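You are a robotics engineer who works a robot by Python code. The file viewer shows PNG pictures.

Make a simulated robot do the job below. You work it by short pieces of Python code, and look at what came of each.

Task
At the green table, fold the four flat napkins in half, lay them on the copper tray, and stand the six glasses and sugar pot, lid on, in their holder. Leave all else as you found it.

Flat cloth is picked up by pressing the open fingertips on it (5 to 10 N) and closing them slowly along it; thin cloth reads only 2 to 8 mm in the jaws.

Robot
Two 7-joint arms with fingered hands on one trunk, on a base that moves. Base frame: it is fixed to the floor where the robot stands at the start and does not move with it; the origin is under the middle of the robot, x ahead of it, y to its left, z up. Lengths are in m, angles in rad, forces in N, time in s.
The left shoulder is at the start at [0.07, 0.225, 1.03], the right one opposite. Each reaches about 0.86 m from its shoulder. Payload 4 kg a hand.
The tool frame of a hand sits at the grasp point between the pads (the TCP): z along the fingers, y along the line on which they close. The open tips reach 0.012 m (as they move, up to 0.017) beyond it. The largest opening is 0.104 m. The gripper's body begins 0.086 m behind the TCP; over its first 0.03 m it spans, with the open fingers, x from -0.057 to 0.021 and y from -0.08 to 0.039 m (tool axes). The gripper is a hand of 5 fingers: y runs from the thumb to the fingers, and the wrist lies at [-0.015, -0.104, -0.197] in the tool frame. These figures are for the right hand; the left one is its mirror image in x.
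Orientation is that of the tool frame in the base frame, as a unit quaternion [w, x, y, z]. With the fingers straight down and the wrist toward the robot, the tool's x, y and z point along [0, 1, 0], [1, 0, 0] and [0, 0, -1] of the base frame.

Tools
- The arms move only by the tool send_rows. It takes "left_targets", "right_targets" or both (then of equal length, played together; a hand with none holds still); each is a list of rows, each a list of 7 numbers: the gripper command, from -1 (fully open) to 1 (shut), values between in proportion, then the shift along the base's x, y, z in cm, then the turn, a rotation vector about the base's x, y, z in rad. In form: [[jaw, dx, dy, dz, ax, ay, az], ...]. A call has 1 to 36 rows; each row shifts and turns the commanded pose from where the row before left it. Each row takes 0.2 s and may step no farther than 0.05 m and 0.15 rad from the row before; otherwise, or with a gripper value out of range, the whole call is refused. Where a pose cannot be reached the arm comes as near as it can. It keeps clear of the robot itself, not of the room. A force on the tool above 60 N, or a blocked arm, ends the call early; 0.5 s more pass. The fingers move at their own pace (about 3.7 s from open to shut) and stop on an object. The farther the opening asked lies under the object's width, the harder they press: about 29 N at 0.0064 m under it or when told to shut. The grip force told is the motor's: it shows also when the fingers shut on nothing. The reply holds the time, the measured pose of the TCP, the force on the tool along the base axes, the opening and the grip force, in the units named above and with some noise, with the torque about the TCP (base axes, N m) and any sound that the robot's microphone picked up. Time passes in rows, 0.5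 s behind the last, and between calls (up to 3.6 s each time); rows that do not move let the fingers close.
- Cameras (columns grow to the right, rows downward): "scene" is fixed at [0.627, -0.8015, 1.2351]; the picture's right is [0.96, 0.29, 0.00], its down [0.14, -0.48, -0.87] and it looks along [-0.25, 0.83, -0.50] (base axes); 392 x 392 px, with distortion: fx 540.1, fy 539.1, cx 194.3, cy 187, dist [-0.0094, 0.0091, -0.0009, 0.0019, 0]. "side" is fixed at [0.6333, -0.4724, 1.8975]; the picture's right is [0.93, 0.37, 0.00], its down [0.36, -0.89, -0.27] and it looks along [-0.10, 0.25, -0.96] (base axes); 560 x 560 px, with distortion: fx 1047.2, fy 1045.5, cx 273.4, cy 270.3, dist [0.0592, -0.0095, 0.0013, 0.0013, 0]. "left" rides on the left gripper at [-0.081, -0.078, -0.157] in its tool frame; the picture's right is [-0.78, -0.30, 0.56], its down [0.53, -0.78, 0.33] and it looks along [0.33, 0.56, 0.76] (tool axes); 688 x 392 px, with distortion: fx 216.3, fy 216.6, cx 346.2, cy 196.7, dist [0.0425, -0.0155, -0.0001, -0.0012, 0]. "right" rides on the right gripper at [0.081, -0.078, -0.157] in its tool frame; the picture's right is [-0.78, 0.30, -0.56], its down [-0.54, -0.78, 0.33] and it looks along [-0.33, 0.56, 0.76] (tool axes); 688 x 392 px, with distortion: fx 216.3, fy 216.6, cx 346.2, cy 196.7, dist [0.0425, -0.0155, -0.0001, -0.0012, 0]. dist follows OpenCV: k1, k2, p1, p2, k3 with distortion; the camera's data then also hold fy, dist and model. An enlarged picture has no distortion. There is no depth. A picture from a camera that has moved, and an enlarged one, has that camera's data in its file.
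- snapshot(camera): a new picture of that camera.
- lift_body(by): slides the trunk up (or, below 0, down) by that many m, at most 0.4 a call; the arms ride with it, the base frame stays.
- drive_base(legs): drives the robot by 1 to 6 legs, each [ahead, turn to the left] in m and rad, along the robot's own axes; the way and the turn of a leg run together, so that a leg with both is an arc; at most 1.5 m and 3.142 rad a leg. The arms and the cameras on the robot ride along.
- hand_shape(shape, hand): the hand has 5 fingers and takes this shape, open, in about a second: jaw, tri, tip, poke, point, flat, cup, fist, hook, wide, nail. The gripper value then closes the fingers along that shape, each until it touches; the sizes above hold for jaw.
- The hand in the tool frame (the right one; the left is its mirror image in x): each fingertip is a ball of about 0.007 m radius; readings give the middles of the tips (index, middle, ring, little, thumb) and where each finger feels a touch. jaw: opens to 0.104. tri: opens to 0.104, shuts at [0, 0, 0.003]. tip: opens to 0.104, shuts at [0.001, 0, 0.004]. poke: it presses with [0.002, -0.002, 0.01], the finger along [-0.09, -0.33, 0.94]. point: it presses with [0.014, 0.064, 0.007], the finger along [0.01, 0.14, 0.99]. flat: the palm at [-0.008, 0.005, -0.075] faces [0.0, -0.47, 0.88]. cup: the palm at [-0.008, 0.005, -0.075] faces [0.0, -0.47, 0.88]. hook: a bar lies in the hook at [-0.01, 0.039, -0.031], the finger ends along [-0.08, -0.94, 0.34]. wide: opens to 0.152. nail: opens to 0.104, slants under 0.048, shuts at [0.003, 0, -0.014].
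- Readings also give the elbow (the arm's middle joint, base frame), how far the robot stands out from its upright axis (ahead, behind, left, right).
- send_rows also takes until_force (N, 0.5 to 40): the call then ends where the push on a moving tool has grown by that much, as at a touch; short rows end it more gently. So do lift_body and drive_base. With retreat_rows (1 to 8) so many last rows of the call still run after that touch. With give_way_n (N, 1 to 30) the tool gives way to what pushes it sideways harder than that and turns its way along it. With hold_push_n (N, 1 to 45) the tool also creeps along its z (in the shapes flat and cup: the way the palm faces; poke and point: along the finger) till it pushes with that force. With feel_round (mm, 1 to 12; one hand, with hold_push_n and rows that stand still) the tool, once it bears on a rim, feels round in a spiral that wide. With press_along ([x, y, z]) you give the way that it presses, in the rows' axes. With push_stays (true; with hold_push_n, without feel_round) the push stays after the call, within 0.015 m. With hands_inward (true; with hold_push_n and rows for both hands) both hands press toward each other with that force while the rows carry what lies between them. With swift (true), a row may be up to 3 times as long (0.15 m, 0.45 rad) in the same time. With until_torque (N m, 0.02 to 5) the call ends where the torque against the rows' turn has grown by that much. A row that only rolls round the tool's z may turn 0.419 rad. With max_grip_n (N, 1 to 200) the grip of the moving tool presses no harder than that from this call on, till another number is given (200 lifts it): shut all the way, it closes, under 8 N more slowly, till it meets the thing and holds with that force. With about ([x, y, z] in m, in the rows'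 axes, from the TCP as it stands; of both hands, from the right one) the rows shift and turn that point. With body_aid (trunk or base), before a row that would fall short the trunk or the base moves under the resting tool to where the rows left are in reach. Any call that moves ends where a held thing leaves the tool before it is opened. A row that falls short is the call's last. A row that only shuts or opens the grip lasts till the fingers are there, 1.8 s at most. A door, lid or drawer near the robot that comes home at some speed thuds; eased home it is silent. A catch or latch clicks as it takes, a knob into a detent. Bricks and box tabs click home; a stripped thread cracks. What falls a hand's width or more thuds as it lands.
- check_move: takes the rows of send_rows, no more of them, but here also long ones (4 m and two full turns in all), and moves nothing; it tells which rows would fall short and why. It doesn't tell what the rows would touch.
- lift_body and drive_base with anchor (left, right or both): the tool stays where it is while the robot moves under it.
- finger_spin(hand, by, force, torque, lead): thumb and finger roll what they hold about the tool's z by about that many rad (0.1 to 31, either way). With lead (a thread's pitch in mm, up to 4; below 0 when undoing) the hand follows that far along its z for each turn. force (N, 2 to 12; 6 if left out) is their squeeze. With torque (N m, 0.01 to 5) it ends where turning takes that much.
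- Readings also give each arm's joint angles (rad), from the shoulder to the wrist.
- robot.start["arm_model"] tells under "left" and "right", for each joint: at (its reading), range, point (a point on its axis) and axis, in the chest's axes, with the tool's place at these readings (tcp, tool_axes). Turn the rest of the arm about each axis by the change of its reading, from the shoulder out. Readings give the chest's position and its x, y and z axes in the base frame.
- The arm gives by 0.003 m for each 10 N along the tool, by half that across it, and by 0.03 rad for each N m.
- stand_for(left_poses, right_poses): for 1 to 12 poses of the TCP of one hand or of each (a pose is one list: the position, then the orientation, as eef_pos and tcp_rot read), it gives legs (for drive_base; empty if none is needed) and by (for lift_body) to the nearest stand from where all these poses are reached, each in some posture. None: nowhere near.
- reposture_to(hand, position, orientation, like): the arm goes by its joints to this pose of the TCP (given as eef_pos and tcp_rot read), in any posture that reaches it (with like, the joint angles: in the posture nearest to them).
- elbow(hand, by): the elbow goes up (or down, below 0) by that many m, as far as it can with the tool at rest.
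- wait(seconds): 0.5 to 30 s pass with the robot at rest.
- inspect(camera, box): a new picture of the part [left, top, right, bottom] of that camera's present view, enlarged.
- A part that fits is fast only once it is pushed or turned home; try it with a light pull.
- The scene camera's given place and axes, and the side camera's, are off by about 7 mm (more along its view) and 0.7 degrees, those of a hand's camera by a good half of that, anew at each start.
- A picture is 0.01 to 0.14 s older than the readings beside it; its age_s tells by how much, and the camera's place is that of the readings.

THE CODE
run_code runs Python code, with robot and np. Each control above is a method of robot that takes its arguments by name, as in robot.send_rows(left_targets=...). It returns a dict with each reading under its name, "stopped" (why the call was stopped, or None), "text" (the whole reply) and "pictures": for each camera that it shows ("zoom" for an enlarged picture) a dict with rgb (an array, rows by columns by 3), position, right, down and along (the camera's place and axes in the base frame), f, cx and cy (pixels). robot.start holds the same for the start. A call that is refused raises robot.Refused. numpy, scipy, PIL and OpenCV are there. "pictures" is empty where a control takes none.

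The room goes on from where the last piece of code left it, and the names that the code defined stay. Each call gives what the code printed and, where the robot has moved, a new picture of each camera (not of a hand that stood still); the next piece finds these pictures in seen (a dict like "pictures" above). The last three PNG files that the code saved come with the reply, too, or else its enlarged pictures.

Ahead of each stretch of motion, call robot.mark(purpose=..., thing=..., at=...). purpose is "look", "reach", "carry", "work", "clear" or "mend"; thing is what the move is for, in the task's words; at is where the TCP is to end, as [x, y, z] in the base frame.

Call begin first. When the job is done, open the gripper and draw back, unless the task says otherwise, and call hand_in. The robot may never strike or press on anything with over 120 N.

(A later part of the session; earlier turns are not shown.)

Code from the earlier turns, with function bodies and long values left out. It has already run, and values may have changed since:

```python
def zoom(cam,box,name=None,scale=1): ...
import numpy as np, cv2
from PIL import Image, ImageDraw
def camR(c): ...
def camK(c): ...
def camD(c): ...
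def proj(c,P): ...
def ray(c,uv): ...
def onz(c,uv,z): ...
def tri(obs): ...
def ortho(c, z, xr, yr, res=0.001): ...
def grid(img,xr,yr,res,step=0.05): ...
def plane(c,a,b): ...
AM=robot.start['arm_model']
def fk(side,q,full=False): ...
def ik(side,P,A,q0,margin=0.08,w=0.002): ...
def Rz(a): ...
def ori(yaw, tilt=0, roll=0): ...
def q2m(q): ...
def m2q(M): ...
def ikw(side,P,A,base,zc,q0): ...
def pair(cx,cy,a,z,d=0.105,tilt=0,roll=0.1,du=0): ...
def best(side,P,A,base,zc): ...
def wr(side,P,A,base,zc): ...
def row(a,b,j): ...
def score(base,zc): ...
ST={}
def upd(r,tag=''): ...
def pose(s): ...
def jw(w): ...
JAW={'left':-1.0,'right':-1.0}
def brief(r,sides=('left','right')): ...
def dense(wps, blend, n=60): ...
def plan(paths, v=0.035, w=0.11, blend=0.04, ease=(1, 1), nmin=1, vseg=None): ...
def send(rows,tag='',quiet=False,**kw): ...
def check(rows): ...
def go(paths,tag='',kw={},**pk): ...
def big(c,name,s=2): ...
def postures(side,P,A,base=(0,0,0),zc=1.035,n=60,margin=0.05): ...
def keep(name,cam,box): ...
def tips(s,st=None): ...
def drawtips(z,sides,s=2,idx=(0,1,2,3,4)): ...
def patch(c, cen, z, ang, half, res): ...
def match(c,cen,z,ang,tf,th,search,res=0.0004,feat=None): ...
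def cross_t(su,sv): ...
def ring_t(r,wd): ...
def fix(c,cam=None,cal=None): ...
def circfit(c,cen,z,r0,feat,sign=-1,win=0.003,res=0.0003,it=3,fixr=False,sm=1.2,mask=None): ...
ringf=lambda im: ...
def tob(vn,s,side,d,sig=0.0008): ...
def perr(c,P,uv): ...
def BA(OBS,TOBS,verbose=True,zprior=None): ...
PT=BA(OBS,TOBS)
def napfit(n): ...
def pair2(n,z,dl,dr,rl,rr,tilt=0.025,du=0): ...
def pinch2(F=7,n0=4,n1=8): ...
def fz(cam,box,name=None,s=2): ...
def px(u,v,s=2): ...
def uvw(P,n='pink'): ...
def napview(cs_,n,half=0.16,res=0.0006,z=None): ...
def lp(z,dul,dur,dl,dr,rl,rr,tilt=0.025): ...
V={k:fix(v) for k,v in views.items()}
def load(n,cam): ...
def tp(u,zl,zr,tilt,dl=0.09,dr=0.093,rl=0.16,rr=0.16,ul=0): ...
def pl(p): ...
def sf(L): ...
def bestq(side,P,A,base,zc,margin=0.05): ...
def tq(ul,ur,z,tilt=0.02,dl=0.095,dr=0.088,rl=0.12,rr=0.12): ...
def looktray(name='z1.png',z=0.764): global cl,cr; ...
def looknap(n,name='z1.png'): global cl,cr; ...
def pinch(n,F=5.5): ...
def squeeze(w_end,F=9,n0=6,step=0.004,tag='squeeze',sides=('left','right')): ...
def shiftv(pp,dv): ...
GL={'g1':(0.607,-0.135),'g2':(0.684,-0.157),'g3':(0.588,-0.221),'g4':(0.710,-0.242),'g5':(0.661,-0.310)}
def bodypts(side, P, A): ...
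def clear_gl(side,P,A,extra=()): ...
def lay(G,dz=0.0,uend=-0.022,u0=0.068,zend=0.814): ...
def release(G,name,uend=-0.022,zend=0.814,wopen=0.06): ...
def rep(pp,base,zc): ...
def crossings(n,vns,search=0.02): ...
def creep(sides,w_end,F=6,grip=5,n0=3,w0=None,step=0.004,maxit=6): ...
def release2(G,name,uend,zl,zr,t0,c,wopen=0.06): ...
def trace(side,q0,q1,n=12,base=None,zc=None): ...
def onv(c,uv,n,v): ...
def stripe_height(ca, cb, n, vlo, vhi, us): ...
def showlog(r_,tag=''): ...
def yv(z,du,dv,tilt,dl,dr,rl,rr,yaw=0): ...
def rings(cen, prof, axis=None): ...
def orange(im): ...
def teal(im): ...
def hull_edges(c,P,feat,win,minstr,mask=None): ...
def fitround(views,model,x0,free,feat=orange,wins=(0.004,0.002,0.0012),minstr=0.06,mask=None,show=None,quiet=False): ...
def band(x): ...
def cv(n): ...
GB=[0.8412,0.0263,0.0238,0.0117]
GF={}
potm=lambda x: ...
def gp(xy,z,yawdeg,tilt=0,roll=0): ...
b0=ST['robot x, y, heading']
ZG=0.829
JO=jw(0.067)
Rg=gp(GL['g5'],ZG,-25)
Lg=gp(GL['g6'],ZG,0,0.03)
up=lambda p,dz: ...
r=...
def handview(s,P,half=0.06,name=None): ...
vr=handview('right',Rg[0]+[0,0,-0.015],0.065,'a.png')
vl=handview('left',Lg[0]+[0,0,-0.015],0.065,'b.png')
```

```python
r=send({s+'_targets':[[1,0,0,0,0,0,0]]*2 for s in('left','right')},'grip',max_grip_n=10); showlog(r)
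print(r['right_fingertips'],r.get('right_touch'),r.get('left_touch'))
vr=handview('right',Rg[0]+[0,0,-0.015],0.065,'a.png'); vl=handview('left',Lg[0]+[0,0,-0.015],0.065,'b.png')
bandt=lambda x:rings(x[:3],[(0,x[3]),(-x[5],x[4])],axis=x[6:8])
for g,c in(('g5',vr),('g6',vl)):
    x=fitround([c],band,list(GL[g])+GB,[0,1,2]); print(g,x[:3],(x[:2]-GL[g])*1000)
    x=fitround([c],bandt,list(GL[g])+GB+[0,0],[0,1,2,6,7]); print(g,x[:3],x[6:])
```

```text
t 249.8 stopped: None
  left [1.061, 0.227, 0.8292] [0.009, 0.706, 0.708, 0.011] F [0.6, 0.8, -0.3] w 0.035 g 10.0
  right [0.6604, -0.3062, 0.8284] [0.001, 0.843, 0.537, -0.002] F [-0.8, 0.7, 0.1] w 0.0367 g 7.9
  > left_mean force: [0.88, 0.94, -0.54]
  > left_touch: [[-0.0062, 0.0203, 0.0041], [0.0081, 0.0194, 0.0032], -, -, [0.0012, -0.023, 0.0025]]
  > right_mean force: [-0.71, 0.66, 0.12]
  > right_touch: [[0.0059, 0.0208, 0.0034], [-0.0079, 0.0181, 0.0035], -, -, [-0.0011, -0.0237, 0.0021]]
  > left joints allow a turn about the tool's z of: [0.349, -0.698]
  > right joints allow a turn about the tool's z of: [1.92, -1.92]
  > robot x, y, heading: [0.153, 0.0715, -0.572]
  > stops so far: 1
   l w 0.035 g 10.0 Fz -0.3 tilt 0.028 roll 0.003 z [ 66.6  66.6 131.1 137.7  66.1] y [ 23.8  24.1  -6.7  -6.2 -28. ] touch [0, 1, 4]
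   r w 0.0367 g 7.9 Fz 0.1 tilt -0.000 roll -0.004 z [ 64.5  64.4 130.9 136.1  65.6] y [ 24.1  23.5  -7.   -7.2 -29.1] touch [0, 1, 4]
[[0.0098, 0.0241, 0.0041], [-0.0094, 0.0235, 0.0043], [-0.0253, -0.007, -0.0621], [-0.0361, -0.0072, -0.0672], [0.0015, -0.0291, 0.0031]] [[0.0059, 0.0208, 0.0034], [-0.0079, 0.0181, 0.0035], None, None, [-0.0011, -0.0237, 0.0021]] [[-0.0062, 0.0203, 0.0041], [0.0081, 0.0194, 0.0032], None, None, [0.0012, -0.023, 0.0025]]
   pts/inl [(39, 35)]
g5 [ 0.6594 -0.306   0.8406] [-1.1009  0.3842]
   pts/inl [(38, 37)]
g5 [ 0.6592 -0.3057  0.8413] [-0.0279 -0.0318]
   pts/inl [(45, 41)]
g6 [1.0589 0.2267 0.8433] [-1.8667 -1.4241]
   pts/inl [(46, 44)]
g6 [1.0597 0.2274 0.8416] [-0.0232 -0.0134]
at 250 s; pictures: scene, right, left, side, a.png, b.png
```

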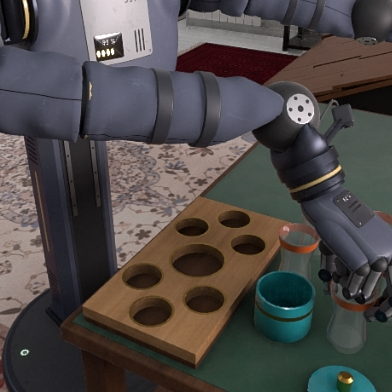

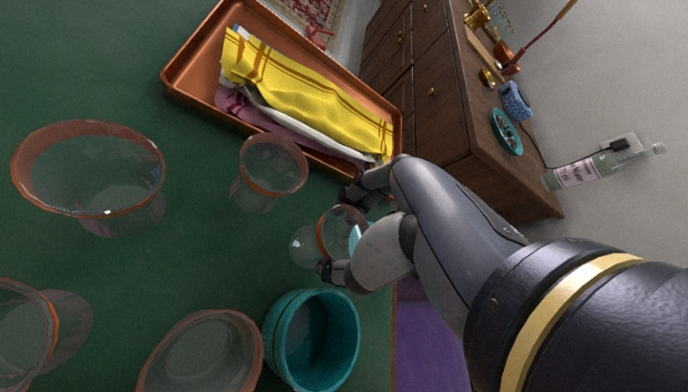

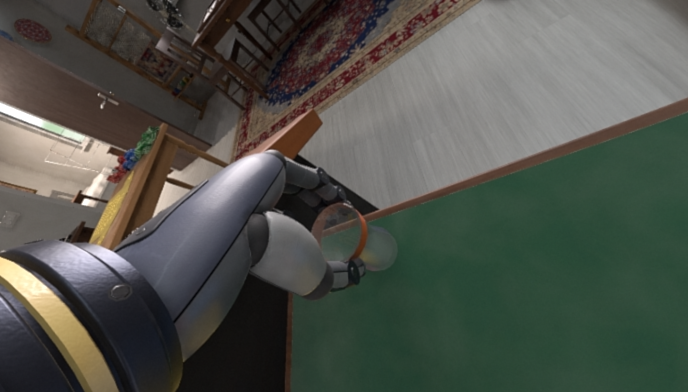

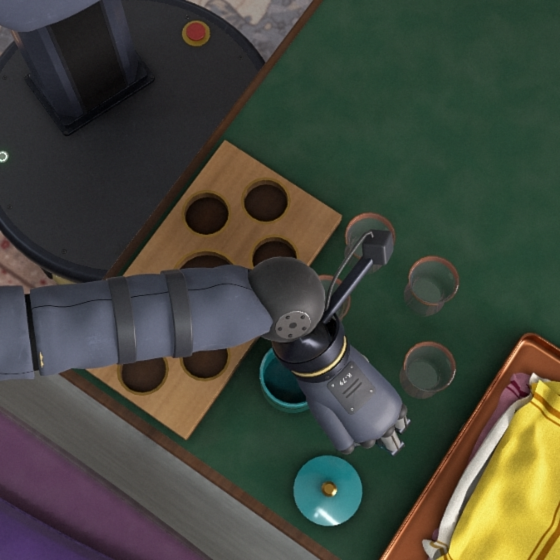

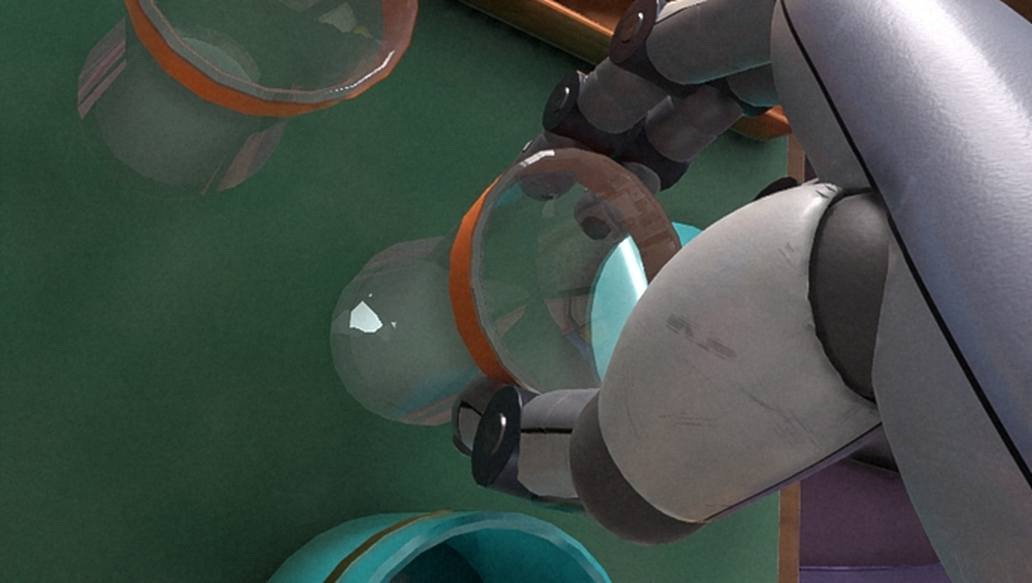

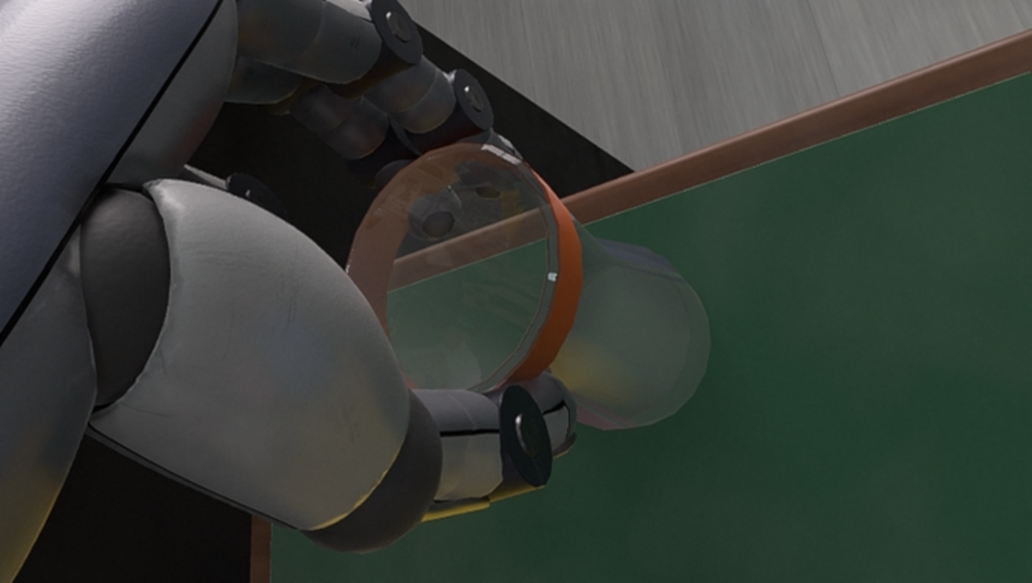

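```python
ZH=0.8625
def over(hn,z,yawdeg,tilt=0,off=(0,-0.0013)):
    A=ori(np.radians(yawdeg),tilt,0); P=np.array([PT[hn][0],PT[hn][1],z])-A[:,0]*off[0]-A[:,1]*off[1]; P[2]=z
    return (P,A)
Pr,Ar=pose('right'); Pl,Al=pose('left')
Rh=over('hF',ZH,-25); Lh=over('hA',ZH,-45,0.028,(0,-0.0018))
pr=[(Pr+[0,0,0.073],Ar),(np.array([0.50,-0.338,0.903]),Ar),up(Rh,0.03),Rh]
pl_=[(Pl+[-0.015,-0.008,0.055],Al),(np.array([0.585,0.0,0.893]),ori(np.radians(-35),0.028)),up(Lh,0.025),Lh]
robot.mark(purpose='carry',thing='glasses',at=[float(x) for x in Rh[0]])
r=go({'right':[p+(1,) for p in pr],'left':[p+(1,) for p in pl_]},'carry_g',vseg=[0.018,0.04,0.03,0.012],w=0.09,blend=[0,0.02,0.06,0.02,0])
print(r['left_joint angles'],r['right_joint angles'],r['left_elbow'],r['right_elbow']); showlog(r)
vr=handview('right',Rh[0]+[0,0,-0.04],0.075,'a.png'); vl=handview('left',Lh[0]+[0,0,-0.04],0.075,'b.png')
for s,c,hn in(('right',vr,'hF'),('left',vl,'hA')):
    P=pose(s)[0]; x=fitround([c],band,list(P+[0,0,0.0125])+GB[1:],[0,1,2]); print(s,x[:3],(x[:2]-PT[hn][:2])*1000)
```

```text
CHECK: left hand would fall short: row 18 (row 18: joint 4 at its end (1 is at the shoulder); short by 0.024 m and 0.035 rad; another posture of the arm reaches the last pose; with body_aid the robot looks for a place from which the rows are in reach)
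left fingertips at the last pose, as now bent (base frame): [[0.494, -0.146, 0.86], [0.507, -0.133, 0.86], [0.495, -0.099, 0.925], [0.503, -0.091, 0.931], [0.463, -0.103, 0.859]]
right fingertips at the last pose, as now bent (base frame): [[0.458, -0.35, 0.859], [0.449, -0.366, 0.859], [0.415, -0.368, 0.925], [0.41, -0.378, 0.93], [0.406, -0.335, 0.86]]
Traceback (most recent call last):
  File "code125", line 10, in <module>
    r=go({'right':[p+(1,) for p in pr],'left':[p+(1,) for p in pl_]},'carry_g',vseg=[0.018,0.04,0.03,0.012],w=0.09,blend=[0,0.02,0.06,0.02,0])
RuntimeError: not in reach
at 250 s; pictures: scene, side
```

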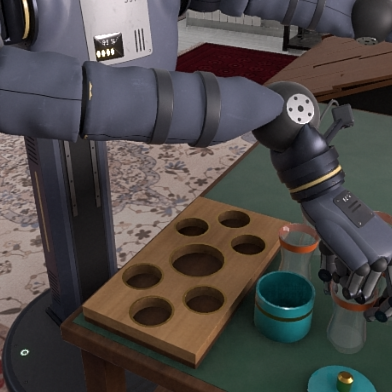

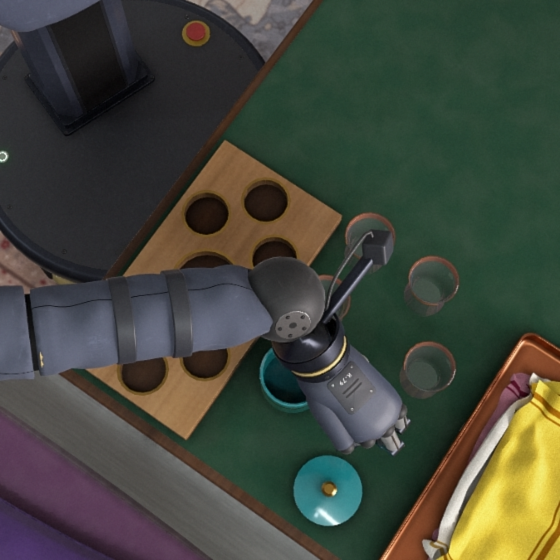

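```python
Lh=over('hA',ZH,-40,0.028,(0,-0.0018))
pl_=[(Pl+[-0.015,-0.008,0.055],Al),(np.array([0.60,-0.05,0.905]),ori(np.radians(-22),0.028)),up(Lh,0.028),Lh]
robot.mark(purpose='carry',thing='glasses',at=[float(x) for x in Rh[0]])
r=go({'right':[p+(1,) for p in pr],'left':[p+(1,) for p in pl_]},'carry_g',vseg=[0.018,0.04,0.03,0.012],w=0.09,blend=[0,0.02,0.05,0.02,0])
print(r['left_joint angles'],r['right_joint angles'],r['left_elbow'],r['right_elbow']); showlog(r)
vr=handview('right',Rh[0]+[0,0,-0.04],0.075,'a.png'); vl=handview('left',Lh[0]+[0,0,-0.04],0.075,'b.png')
for s,c,hn in(('right',vr,'hF'),('left',vl,'hA')):
    P=pose(s)[0]; x=fitround([c],band,list(P+[0,0,0.0125])+GB[1:],[0,1,2]); print(s,x[:3],(x[:2]-PT[hn][:2])*1000)
```

```text
t 255.5 stopped: None
  right [0.4314, -0.3489, 0.8631] [-0.002, 0.843, 0.537, 0.001] F [-0.5, -0.5, 1.4] w 0.035 g 10.0
  left [0.4821, -0.1233, 0.8635] [0.012, 0.906, 0.423, 0.006] F [0.8, -0.2, 0.6] w 0.0338 g 9.5
  > left_touch: [[-0.0061, 0.0186, 0.0037], [0.0078, 0.0185, 0.0028], -, -, [0.0002, -0.0235, 0.0033]]
  > right_touch: [[0.0058, 0.0186, 0.0028], [-0.0078, 0.0178, 0.0036], -, -, [-0.0004, -0.0241, 0.0023]]
  > left joints allow a turn about the tool's z of: [4.538, -1.222]
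  > right joints allow a turn about the tool's z of: [1.745, -4.014]
  > robot x, y, heading: [0.153, 0.0715, -0.572]
  > stops so far: 1
  err right [-0.7 -0.5  0.6] [ 0.004  0.    -0.   ]
  err left [-0.9 -0.5  1. ] [0.001 0.    0.001]
[1.506, 0.405, -1.611, 2.382, 0.829, -1.745, 1.794] [1.682, 1.11, -1.777, 2.323, 0.934, -1.187, 1.229] [0.653, 0.148, 1.055] [0.071, -0.487, 1.091]
   l w 0.0338 g 9.5 Fz 0.6 tilt 0.027 roll 0.001 z [100.5 100.4 168.1 173.9  99.8] y [ 23.3  22.5  -4.3  -6.2 -28.8] touch [0, 1, 4]
   r w 0.035 g 10.0 Fz 1.4 tilt -0.002 roll 0.004 z [ 99.3  99.  168.6 173.6 100.4] y [ 24.1  23.5  -4.4  -5.3 -29.1] touch [0, 1, 4]
   pts/inl [(31, 29)]
right [ 0.4297 -0.3477  0.8769] [-1.168   0.1343]
   pts/inl [(44, 40)]
left [ 0.4803 -0.1222  0.8767] [-1.3883 -0.4699]
at 256 s; pictures: scene, right, left, side, a.png, b.png
```

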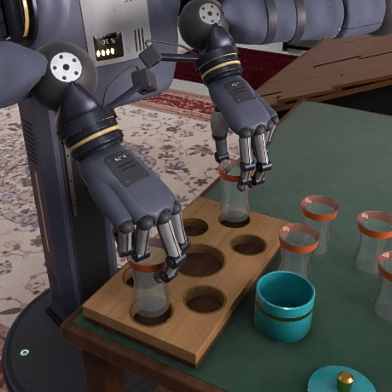

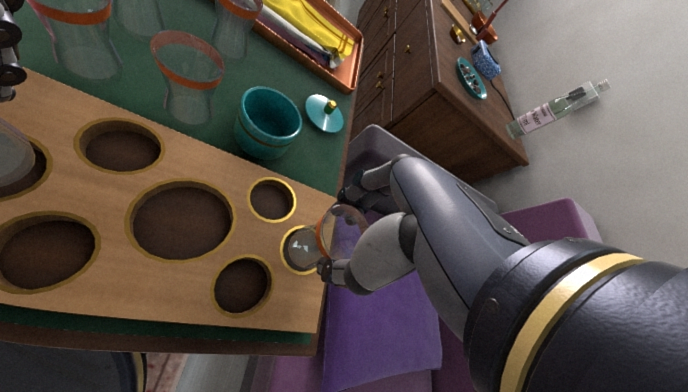

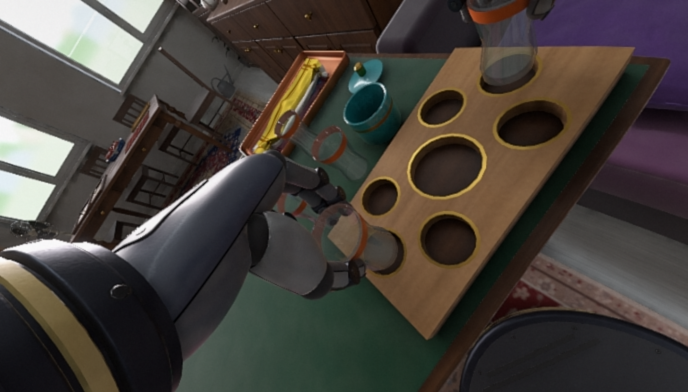

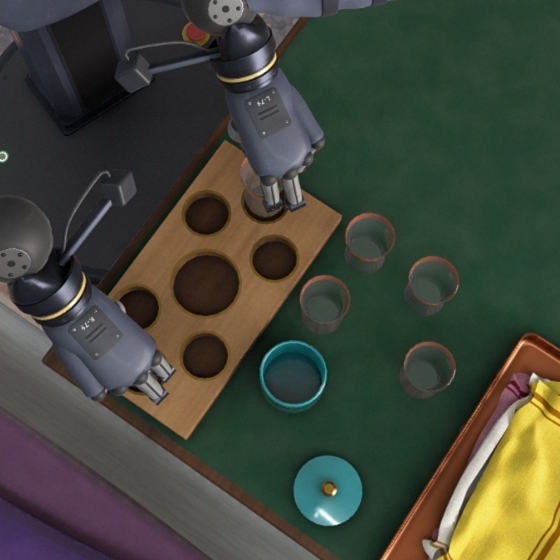

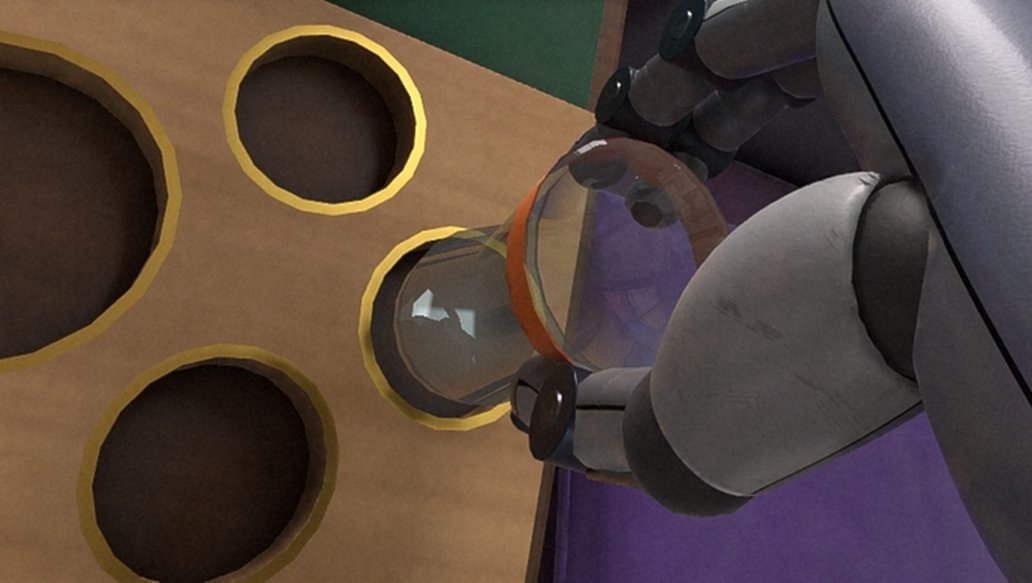

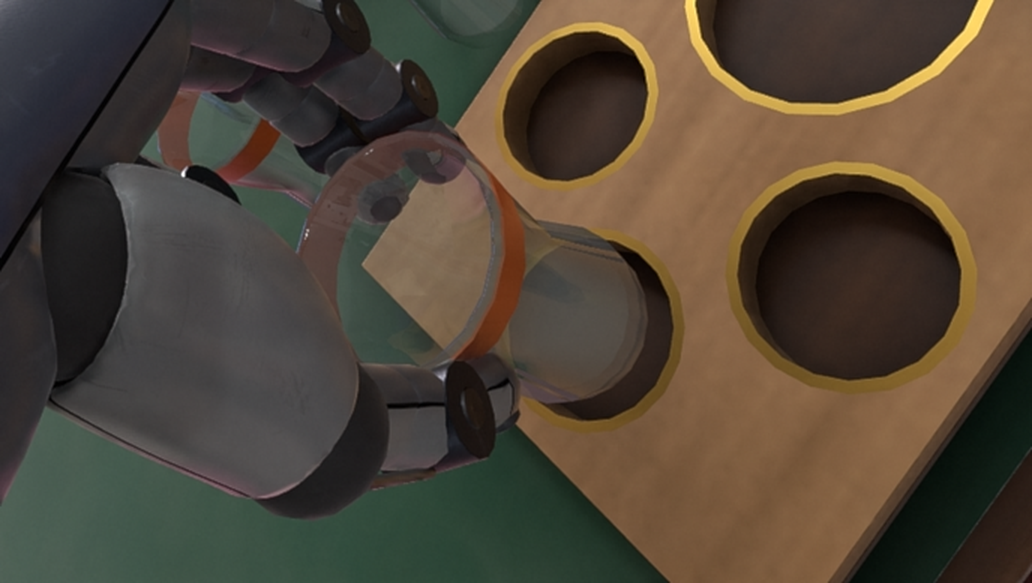

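```python
def gold(im): return (im[...,1]-im[...,2])/(im.sum(2)/3+25)
ring=lambda x:rings(x[:3],[(0,x[3])])
cl=fix(dict(robot.snapshot(camera='left')['pictures']['left'],cam='left')); cr=fix(dict(robot.snapshot(camera='right')['pictures']['right'],cam='right'))
zl2=fz('left',(400,0,600,190)); zr2=fz('right',(0,100,240,310)); V['l_h']=zl2; V['r_h']=zr2; V['l_hA']=vl; V['r_hF']=vr
for hn in('hA','hB','hC','hD','hE','hF','hP'):
    for nm,vs in(('R',[vr,zr2]),('L',[vl,zl2])):
        x=fitround(vs,ring,[PT[hn][0],PT[hn][1],0.7854,0.0398 if hn=='hP' else 0.0279],[0,1,3],feat=gold,wins=(0.002,0.0012),quiet=True)
        if x is not None: print(hn,nm,np.round((x[:2]-PT[hn][:2])*1000,1),round(x[3],4))
PROF=[(0,0.0263),(-0.0117,0.0238),(-0.0657,0.0231),(-0.0832,0.0205)]
def overlay(c,Ps,name,s=1.5,gam=0.8):
    im=Image.fromarray((255*(c['rgb']/255.)**gam).astype('u1')); im=im.resize((int(im.width*s),int(im.height*s)),Image.LANCZOS); d=ImageDraw.Draw(im)
    for P,col in Ps:
        for p in (proj(c,P)+0.5)*s-0.5: d.ellipse([p[0]-0.7,p[1]-0.7,p[0]+0.7,p[1]+0.7],fill=col)
    im.save(name)
overlay(V['sc_g5'],[(rings(GF['g5'][:3],PROF),(255,255,0))],'a.png',2.4)
zs=fz('scene',(115,245,190,335)); overlay(zs,[(rings([0.4297,-0.3477,0.8769],PROF),(0,255,255)),(rings(PT['hF'],[(0,0.0279)]),(255,255,255))],'b.png',2.4)
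zl3=fz('left',(450,0,570,105)); overlay(zl3,[(rings([0.4297,-0.3477,0.8769],PROF),(0,255,255)),(rings(PT['hF'],[(0,0.0279)]),(255,255,255))],'c.png')
```

```text
hA R [-0.6 -0.9] 0.0277
hA L [ 0.1 -0.2] 0.0279
hB R [-0.5 -0.8] 0.0277
hB L [ 0.1 -0.7] 0.0279
hC R [-0.9 -0.8] 0.0277
hC L [-0.5 -0.4] 0.0279
hD R [-0.6 -1.3] 0.0282
hD L [ 0.1 -0.7] 0.0283
hE R [-0.7 -0.8] 0.0277
hE L [-0.5 -0.9] 0.0279
hF R [-0.4 -0.7] 0.0281
hF L [-0.4 -1.3] 0.0279
hP R [-0.7 -0.9] 0.0396
hP L [-0.1 -0.9] 0.0405
at 256 s; pictures: a.png, b.png, c.png
```

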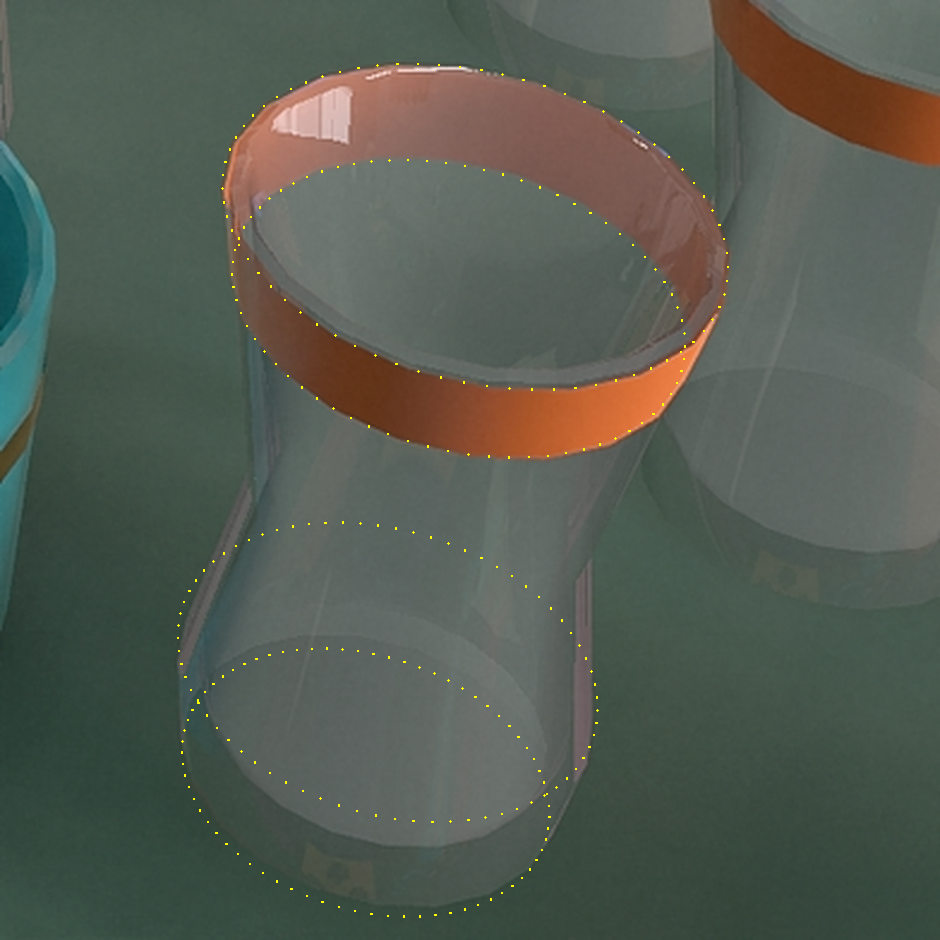

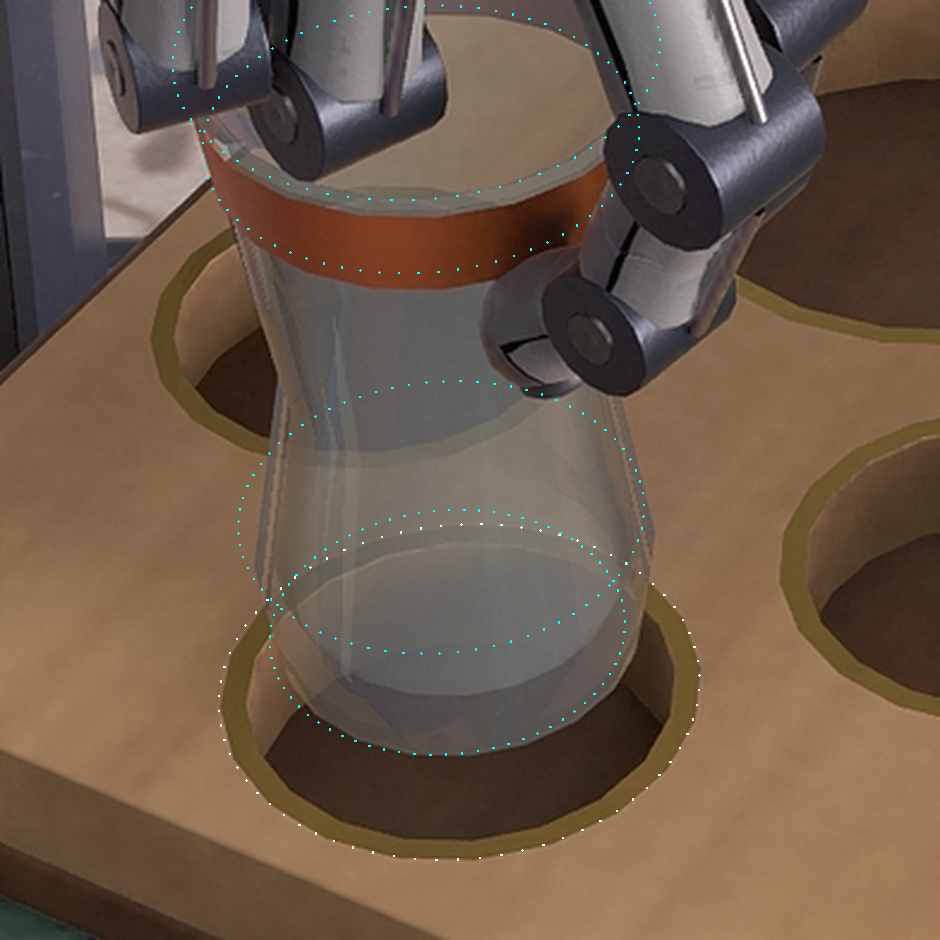

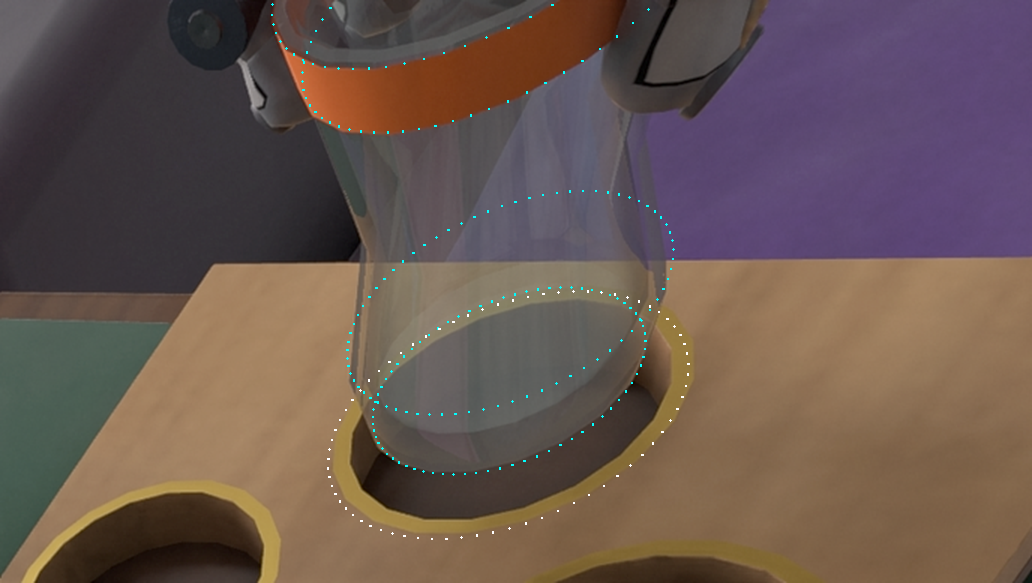

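```python
for hn in('hA','hB','hC','hD','hE','hF','hP'): PT[hn]=np.array(PT[hn])+[-0.0003,-0.0006,0]
Pr,Ar=pose('right'); Pl,Al=pose('left')
dR=np.array([0.0005,-0.0006,0]); dL=np.array([0.0012,0.0003,0])
def at(P,z): return np.array([P[0],P[1],z])
robot.mark(purpose='carry',thing='glasses',at=[float(x) for x in at(Pr+dR,0.835)])
r=go({'right':[(at(Pr+dR,0.857),Ar,1),(at(Pr+dR,0.8325),Ar,1)],'left':[(at(Pl+dL,0.857),Al,1),(at(Pl+dL,0.8325),Al,1)]},'insert',kw=dict(until_force=5),v=0.005,blend=0.002,ease=(0,0))
showlog(r)
vr=handview('right',Rh[0]+[0,0,-0.06],0.075,'a.png'); vl=handview('left',Lh[0]+[0,0,-0.06],0.075,'b.png')
for s,c,hn in(('right',vr,'hF'),('left',vl,'hA')):
    P=pose(s)[0]; x=fitround([c],band,list(P+[0,0,0.0135])+GB[1:],[0,1,2]); print(s,x[:3],(x[:2]-PT[hn][:2])*1000,x[2]-P[2])
```

```text
t 257.6 stopped: stopped in row 7 (left hand): the force on the tool changed by as much as was asked; the commanded pose now lies on the row's line, as far along as the tool got
  right [0.4326, -0.3486, 0.8378] [-0.002, 0.843, 0.537, 0.001] F [-1.2, -0.4, 2.4] w 0.0358 g 9.9
  left [0.4834, -0.1227, 0.8384] [0.012, 0.906, 0.423, 0.007] F [1.1, 0.1, 0.2] w 0.0341 g 10.0
  > left_touch: [[-0.0058, 0.0184, 0.0027], [0.0083, 0.0185, 0.0035], -, -, [0.0006, -0.0237, 0.0024]]
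  > right_touch: [[0.006, 0.0188, 0.0027], [-0.0083, 0.0183, 0.0033], -, -, [0.0004, -0.0235, 0.0029]]
  > left joints allow a turn about the tool's z of: [4.538, -1.222]
  > right joints allow a turn about the tool's z of: [1.745, -4.014]
  > robot x, y, heading: [0.153, 0.0715, -0.572]
  > stops so far: 1
  > stopped in row 7 (left hand): the force on the tool changed by as much as was asked; the commanded pose now lies on the row's line, as far along as the tool got
  err right [0.7 0.9 5.3] [0. 0. 0.]
  err left [0.1 0.3 5.9] [ 0.001 -0.002  0.   ]
   l w 0.0341 g 10.0 Fz 0.2 tilt 0.028 roll 0.003 z [ 75.4  75.3 143.  148.9  74.7] y [ 23.3  22.5  -4.3  -6.2 -28.8] touch [0, 1, 4]
   r w 0.0358 g 9.9 Fz 2.4 tilt -0.002 roll 0.004 z [ 74.7  73.7 143.3 148.3  75. ] y [ 23.3  23.5  -4.4  -5.3 -27.3] touch [0, 1, 4]
   pts/inl [(32, 30)]
right [ 0.4314 -0.3477  0.8518] [0.8149 0.7883] 0.014046283322301956
   pts/inl [(43, 37)]
left [ 0.4827 -0.1216  0.8517] [1.3595 0.6447] 0.013320956158073938
at 258 s; pictures: scene, right, left, side, a.png, b.png
```

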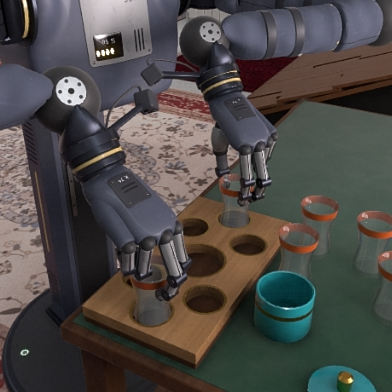

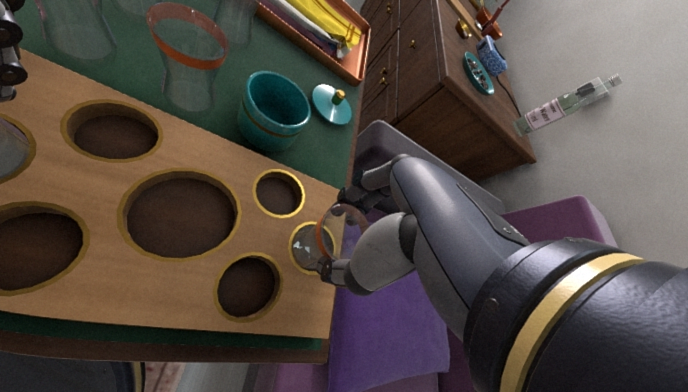

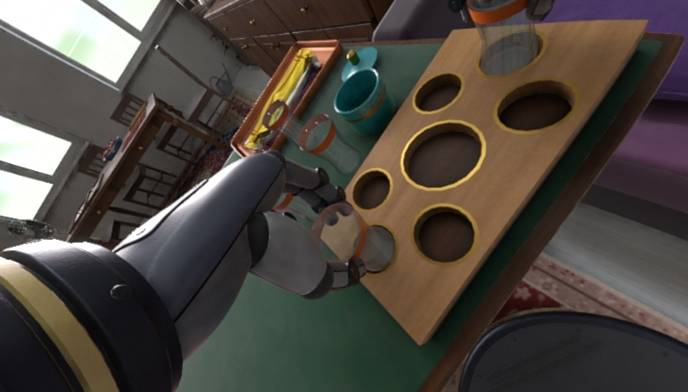

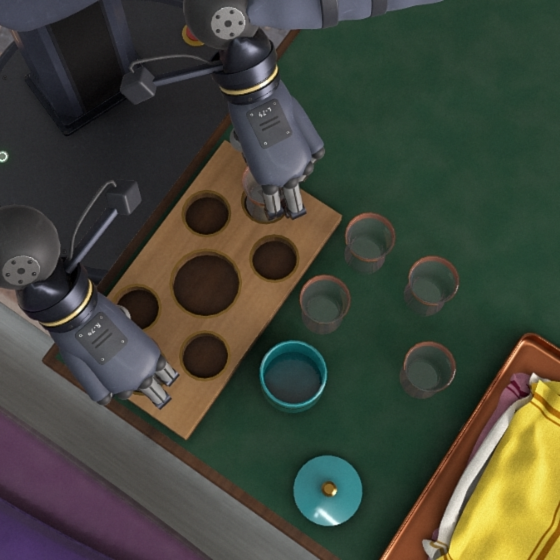

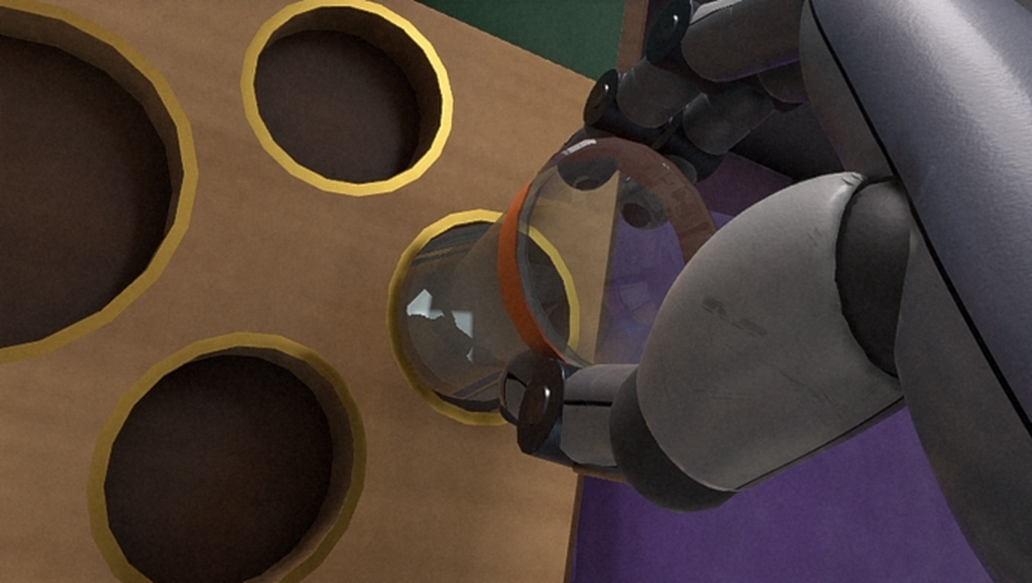

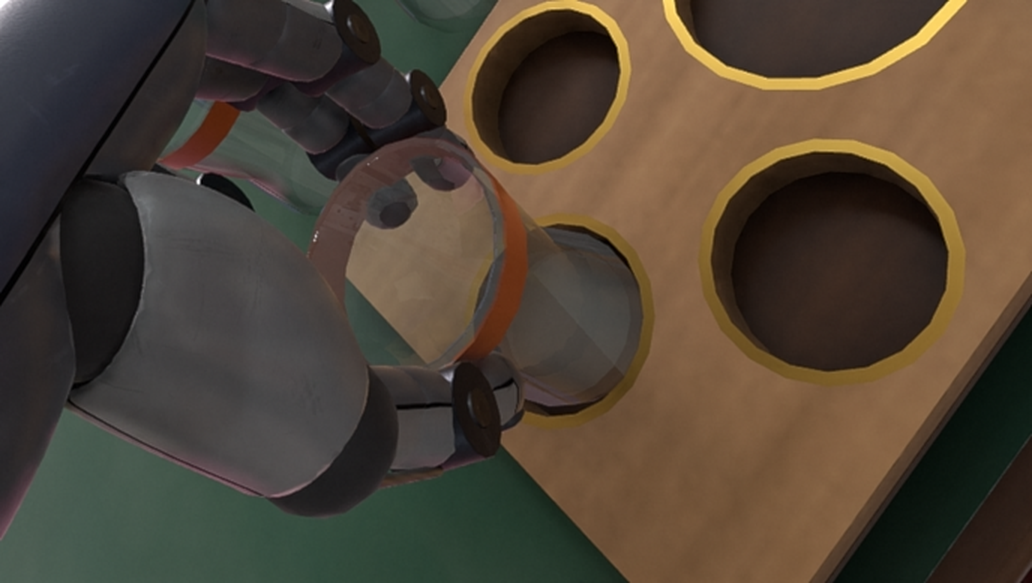

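```python
zz=handview('left',np.r_[PT['hC'][:2],0.775],0.04)
overlay(zz,[(rings(np.r_[PT['hC'][:2],0.7695],[(0,0.0248)]),(0,255,255)),(rings(np.r_[PT['hC'][:2],0.765],[(0,0.0248)]),(255,0,255)),(rings(PT['hC'],[(0,0.0279),(0,0.025)]),(255,255,255))],'a.png',1.5,0.55)
zs=fz('scene',(178,275,232,325)); overlay(zs,[(rings(np.r_[PT['hD'][:2],0.7695],[(0,0.0248)]),(0,255,255)),(rings(np.r_[PT['hD'][:2],0.765],[(0,0.0248)]),(255,0,255)),(rings(PT['hD'],[(0,0.0279),(0,0.025)]),(255,255,255))],'b.png',2,0.6)
```

```text
at 258 s; pictures: a.png, b.png
```

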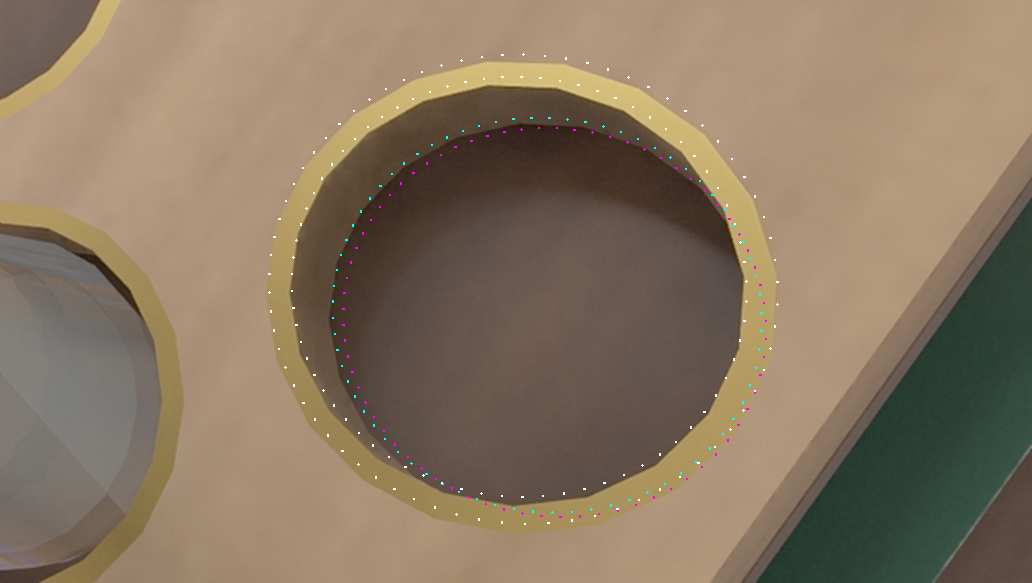

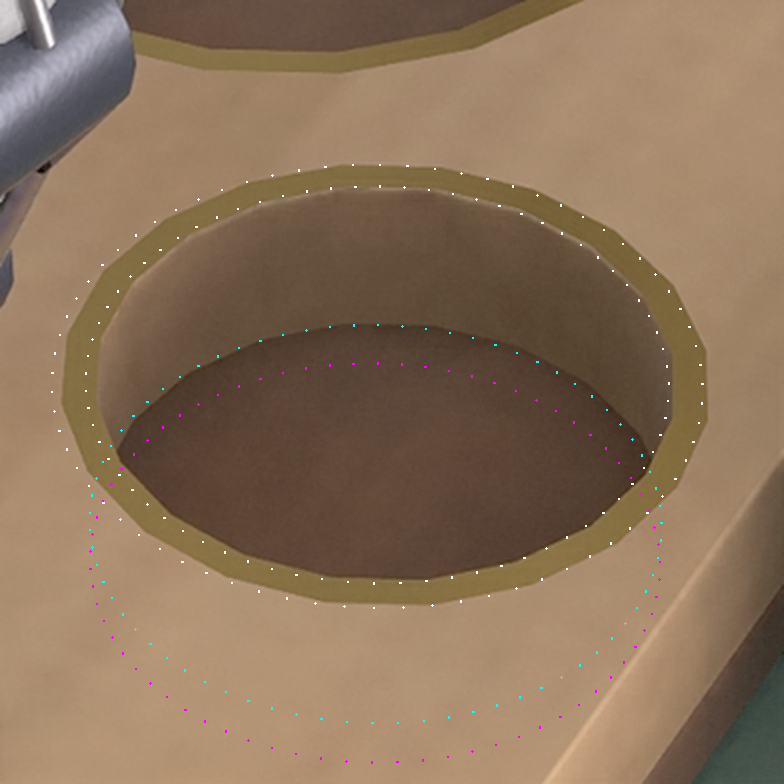

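```python
JO=jw(0.064)
def gg(g,yawdeg,z=ZG,tilt=0,oy=0.0013):
    A=ori(np.radians(yawdeg),tilt,0); P=np.array([GL[g][0],GL[g][1],z])+oy*A[:,1]; P[2]=z; return (P,A)
def opened(sides,j,rows):
    for s in rows: rows[s]=[[j if s.split('_')[0] in sides else rows[s][0][0],0,0,0,0,0,0]]+rows[s]
    return rows
Pr,Ar=pose('right'); Pl,Al=pose('left')
Lg=gg('g1',-58); Rw=(np.array([0.66,-0.365,0.905]),ori(np.radians(-12)))
robot.mark(purpose='clear',thing='glasses',at=[float(x) for x in Pl+[0,0,0.05]])
r=send({s+'_targets':[[JO,0,0,0,0,0,0]] for s in('left','right')},'open',quiet=True); showlog(r)
robot.mark(purpose='reach',thing='glass',at=[float(x) for x in Lg[0]])
r=go({'left':[(at(Pl,0.89),Al,JO),up(Lg,0.055)+(JO,),Lg+(JO,)],'right':[(at(Pr,0.895),Ar,JO),((Rw[0]*0.85+at(Pr,0.9)*0.15),Rw[1],JO),Rw+(JO,)]},'reach_g',vseg=[0.018,0.035,0.014],w=0.1,blend=0.02)
print(r['left_joint angles'],r['right_joint angles'],r['left_elbow'],r['right_elbow'])
vl=handview('left',Lg[0]+[0,0,-0.015],0.075,'a.png')
x=fitround([vl],band,list(GL['g1'])+GB,[0,1,2]); P,A=pose('left'); print(x[:3],(x[:3]-P)@A*1000)
```

```text
l w 0.0631 g 0.1 Fz 0.0 tilt 0.028 roll 0.003 z [ 75.2  75.8 135.8 141.5  74.8] y [ 38.9  39.4  -6.9  -8.1 -40.1] touch []
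   r w 0.065 g 0.1 Fz 2.0 tilt -0.002 roll 0.004 z [ 73.5  73.9 133.4 140.5  74.8] y [ 38.5  38.7  -7.1  -8.1 -39.9] touch []
t 262.3 stopped: None
  left [0.6064, -0.1363, 0.8283] [0.0, 0.962, 0.273, -0.001] F [-0.3, 0.4, -0.5] w 0.0631 g 0.0
  right [0.6606, -0.3651, 0.905] [0.0, 0.776, 0.631, 0.002] F [-0.7, 0.1, 1.4] w 0.065 g 0.1
  > left joints allow a turn about the tool's z of: [3.665, -2.094]
  > right joints allow a turn about the tool's z of: [1.92, -1.396]
  > robot x, y, heading: [0.153, 0.0715, -0.572]
  > stops so far: 1
  err left [-0.5  0.1 -0.7] [-0.001  0.002 -0.005]
  err right [ 0.6 -0.1  0. ] [ 0.003 -0.003  0.004]
[1.414, 0.731, -1.581, 2.098, 0.862, -1.162, 1.051] [1.67, 0.527, -1.663, 1.436, 1.288, -0.997, 0.656] [0.658, 0.257, 1.036] [0.255, -0.441, 1.105]
   pts/inl [(58, 54)]
[ 0.6051 -0.1363  0.8402] [ -1.172   -0.7009 -11.9243]
at 262 s; pictures: scene, right, left, side, a.png
```

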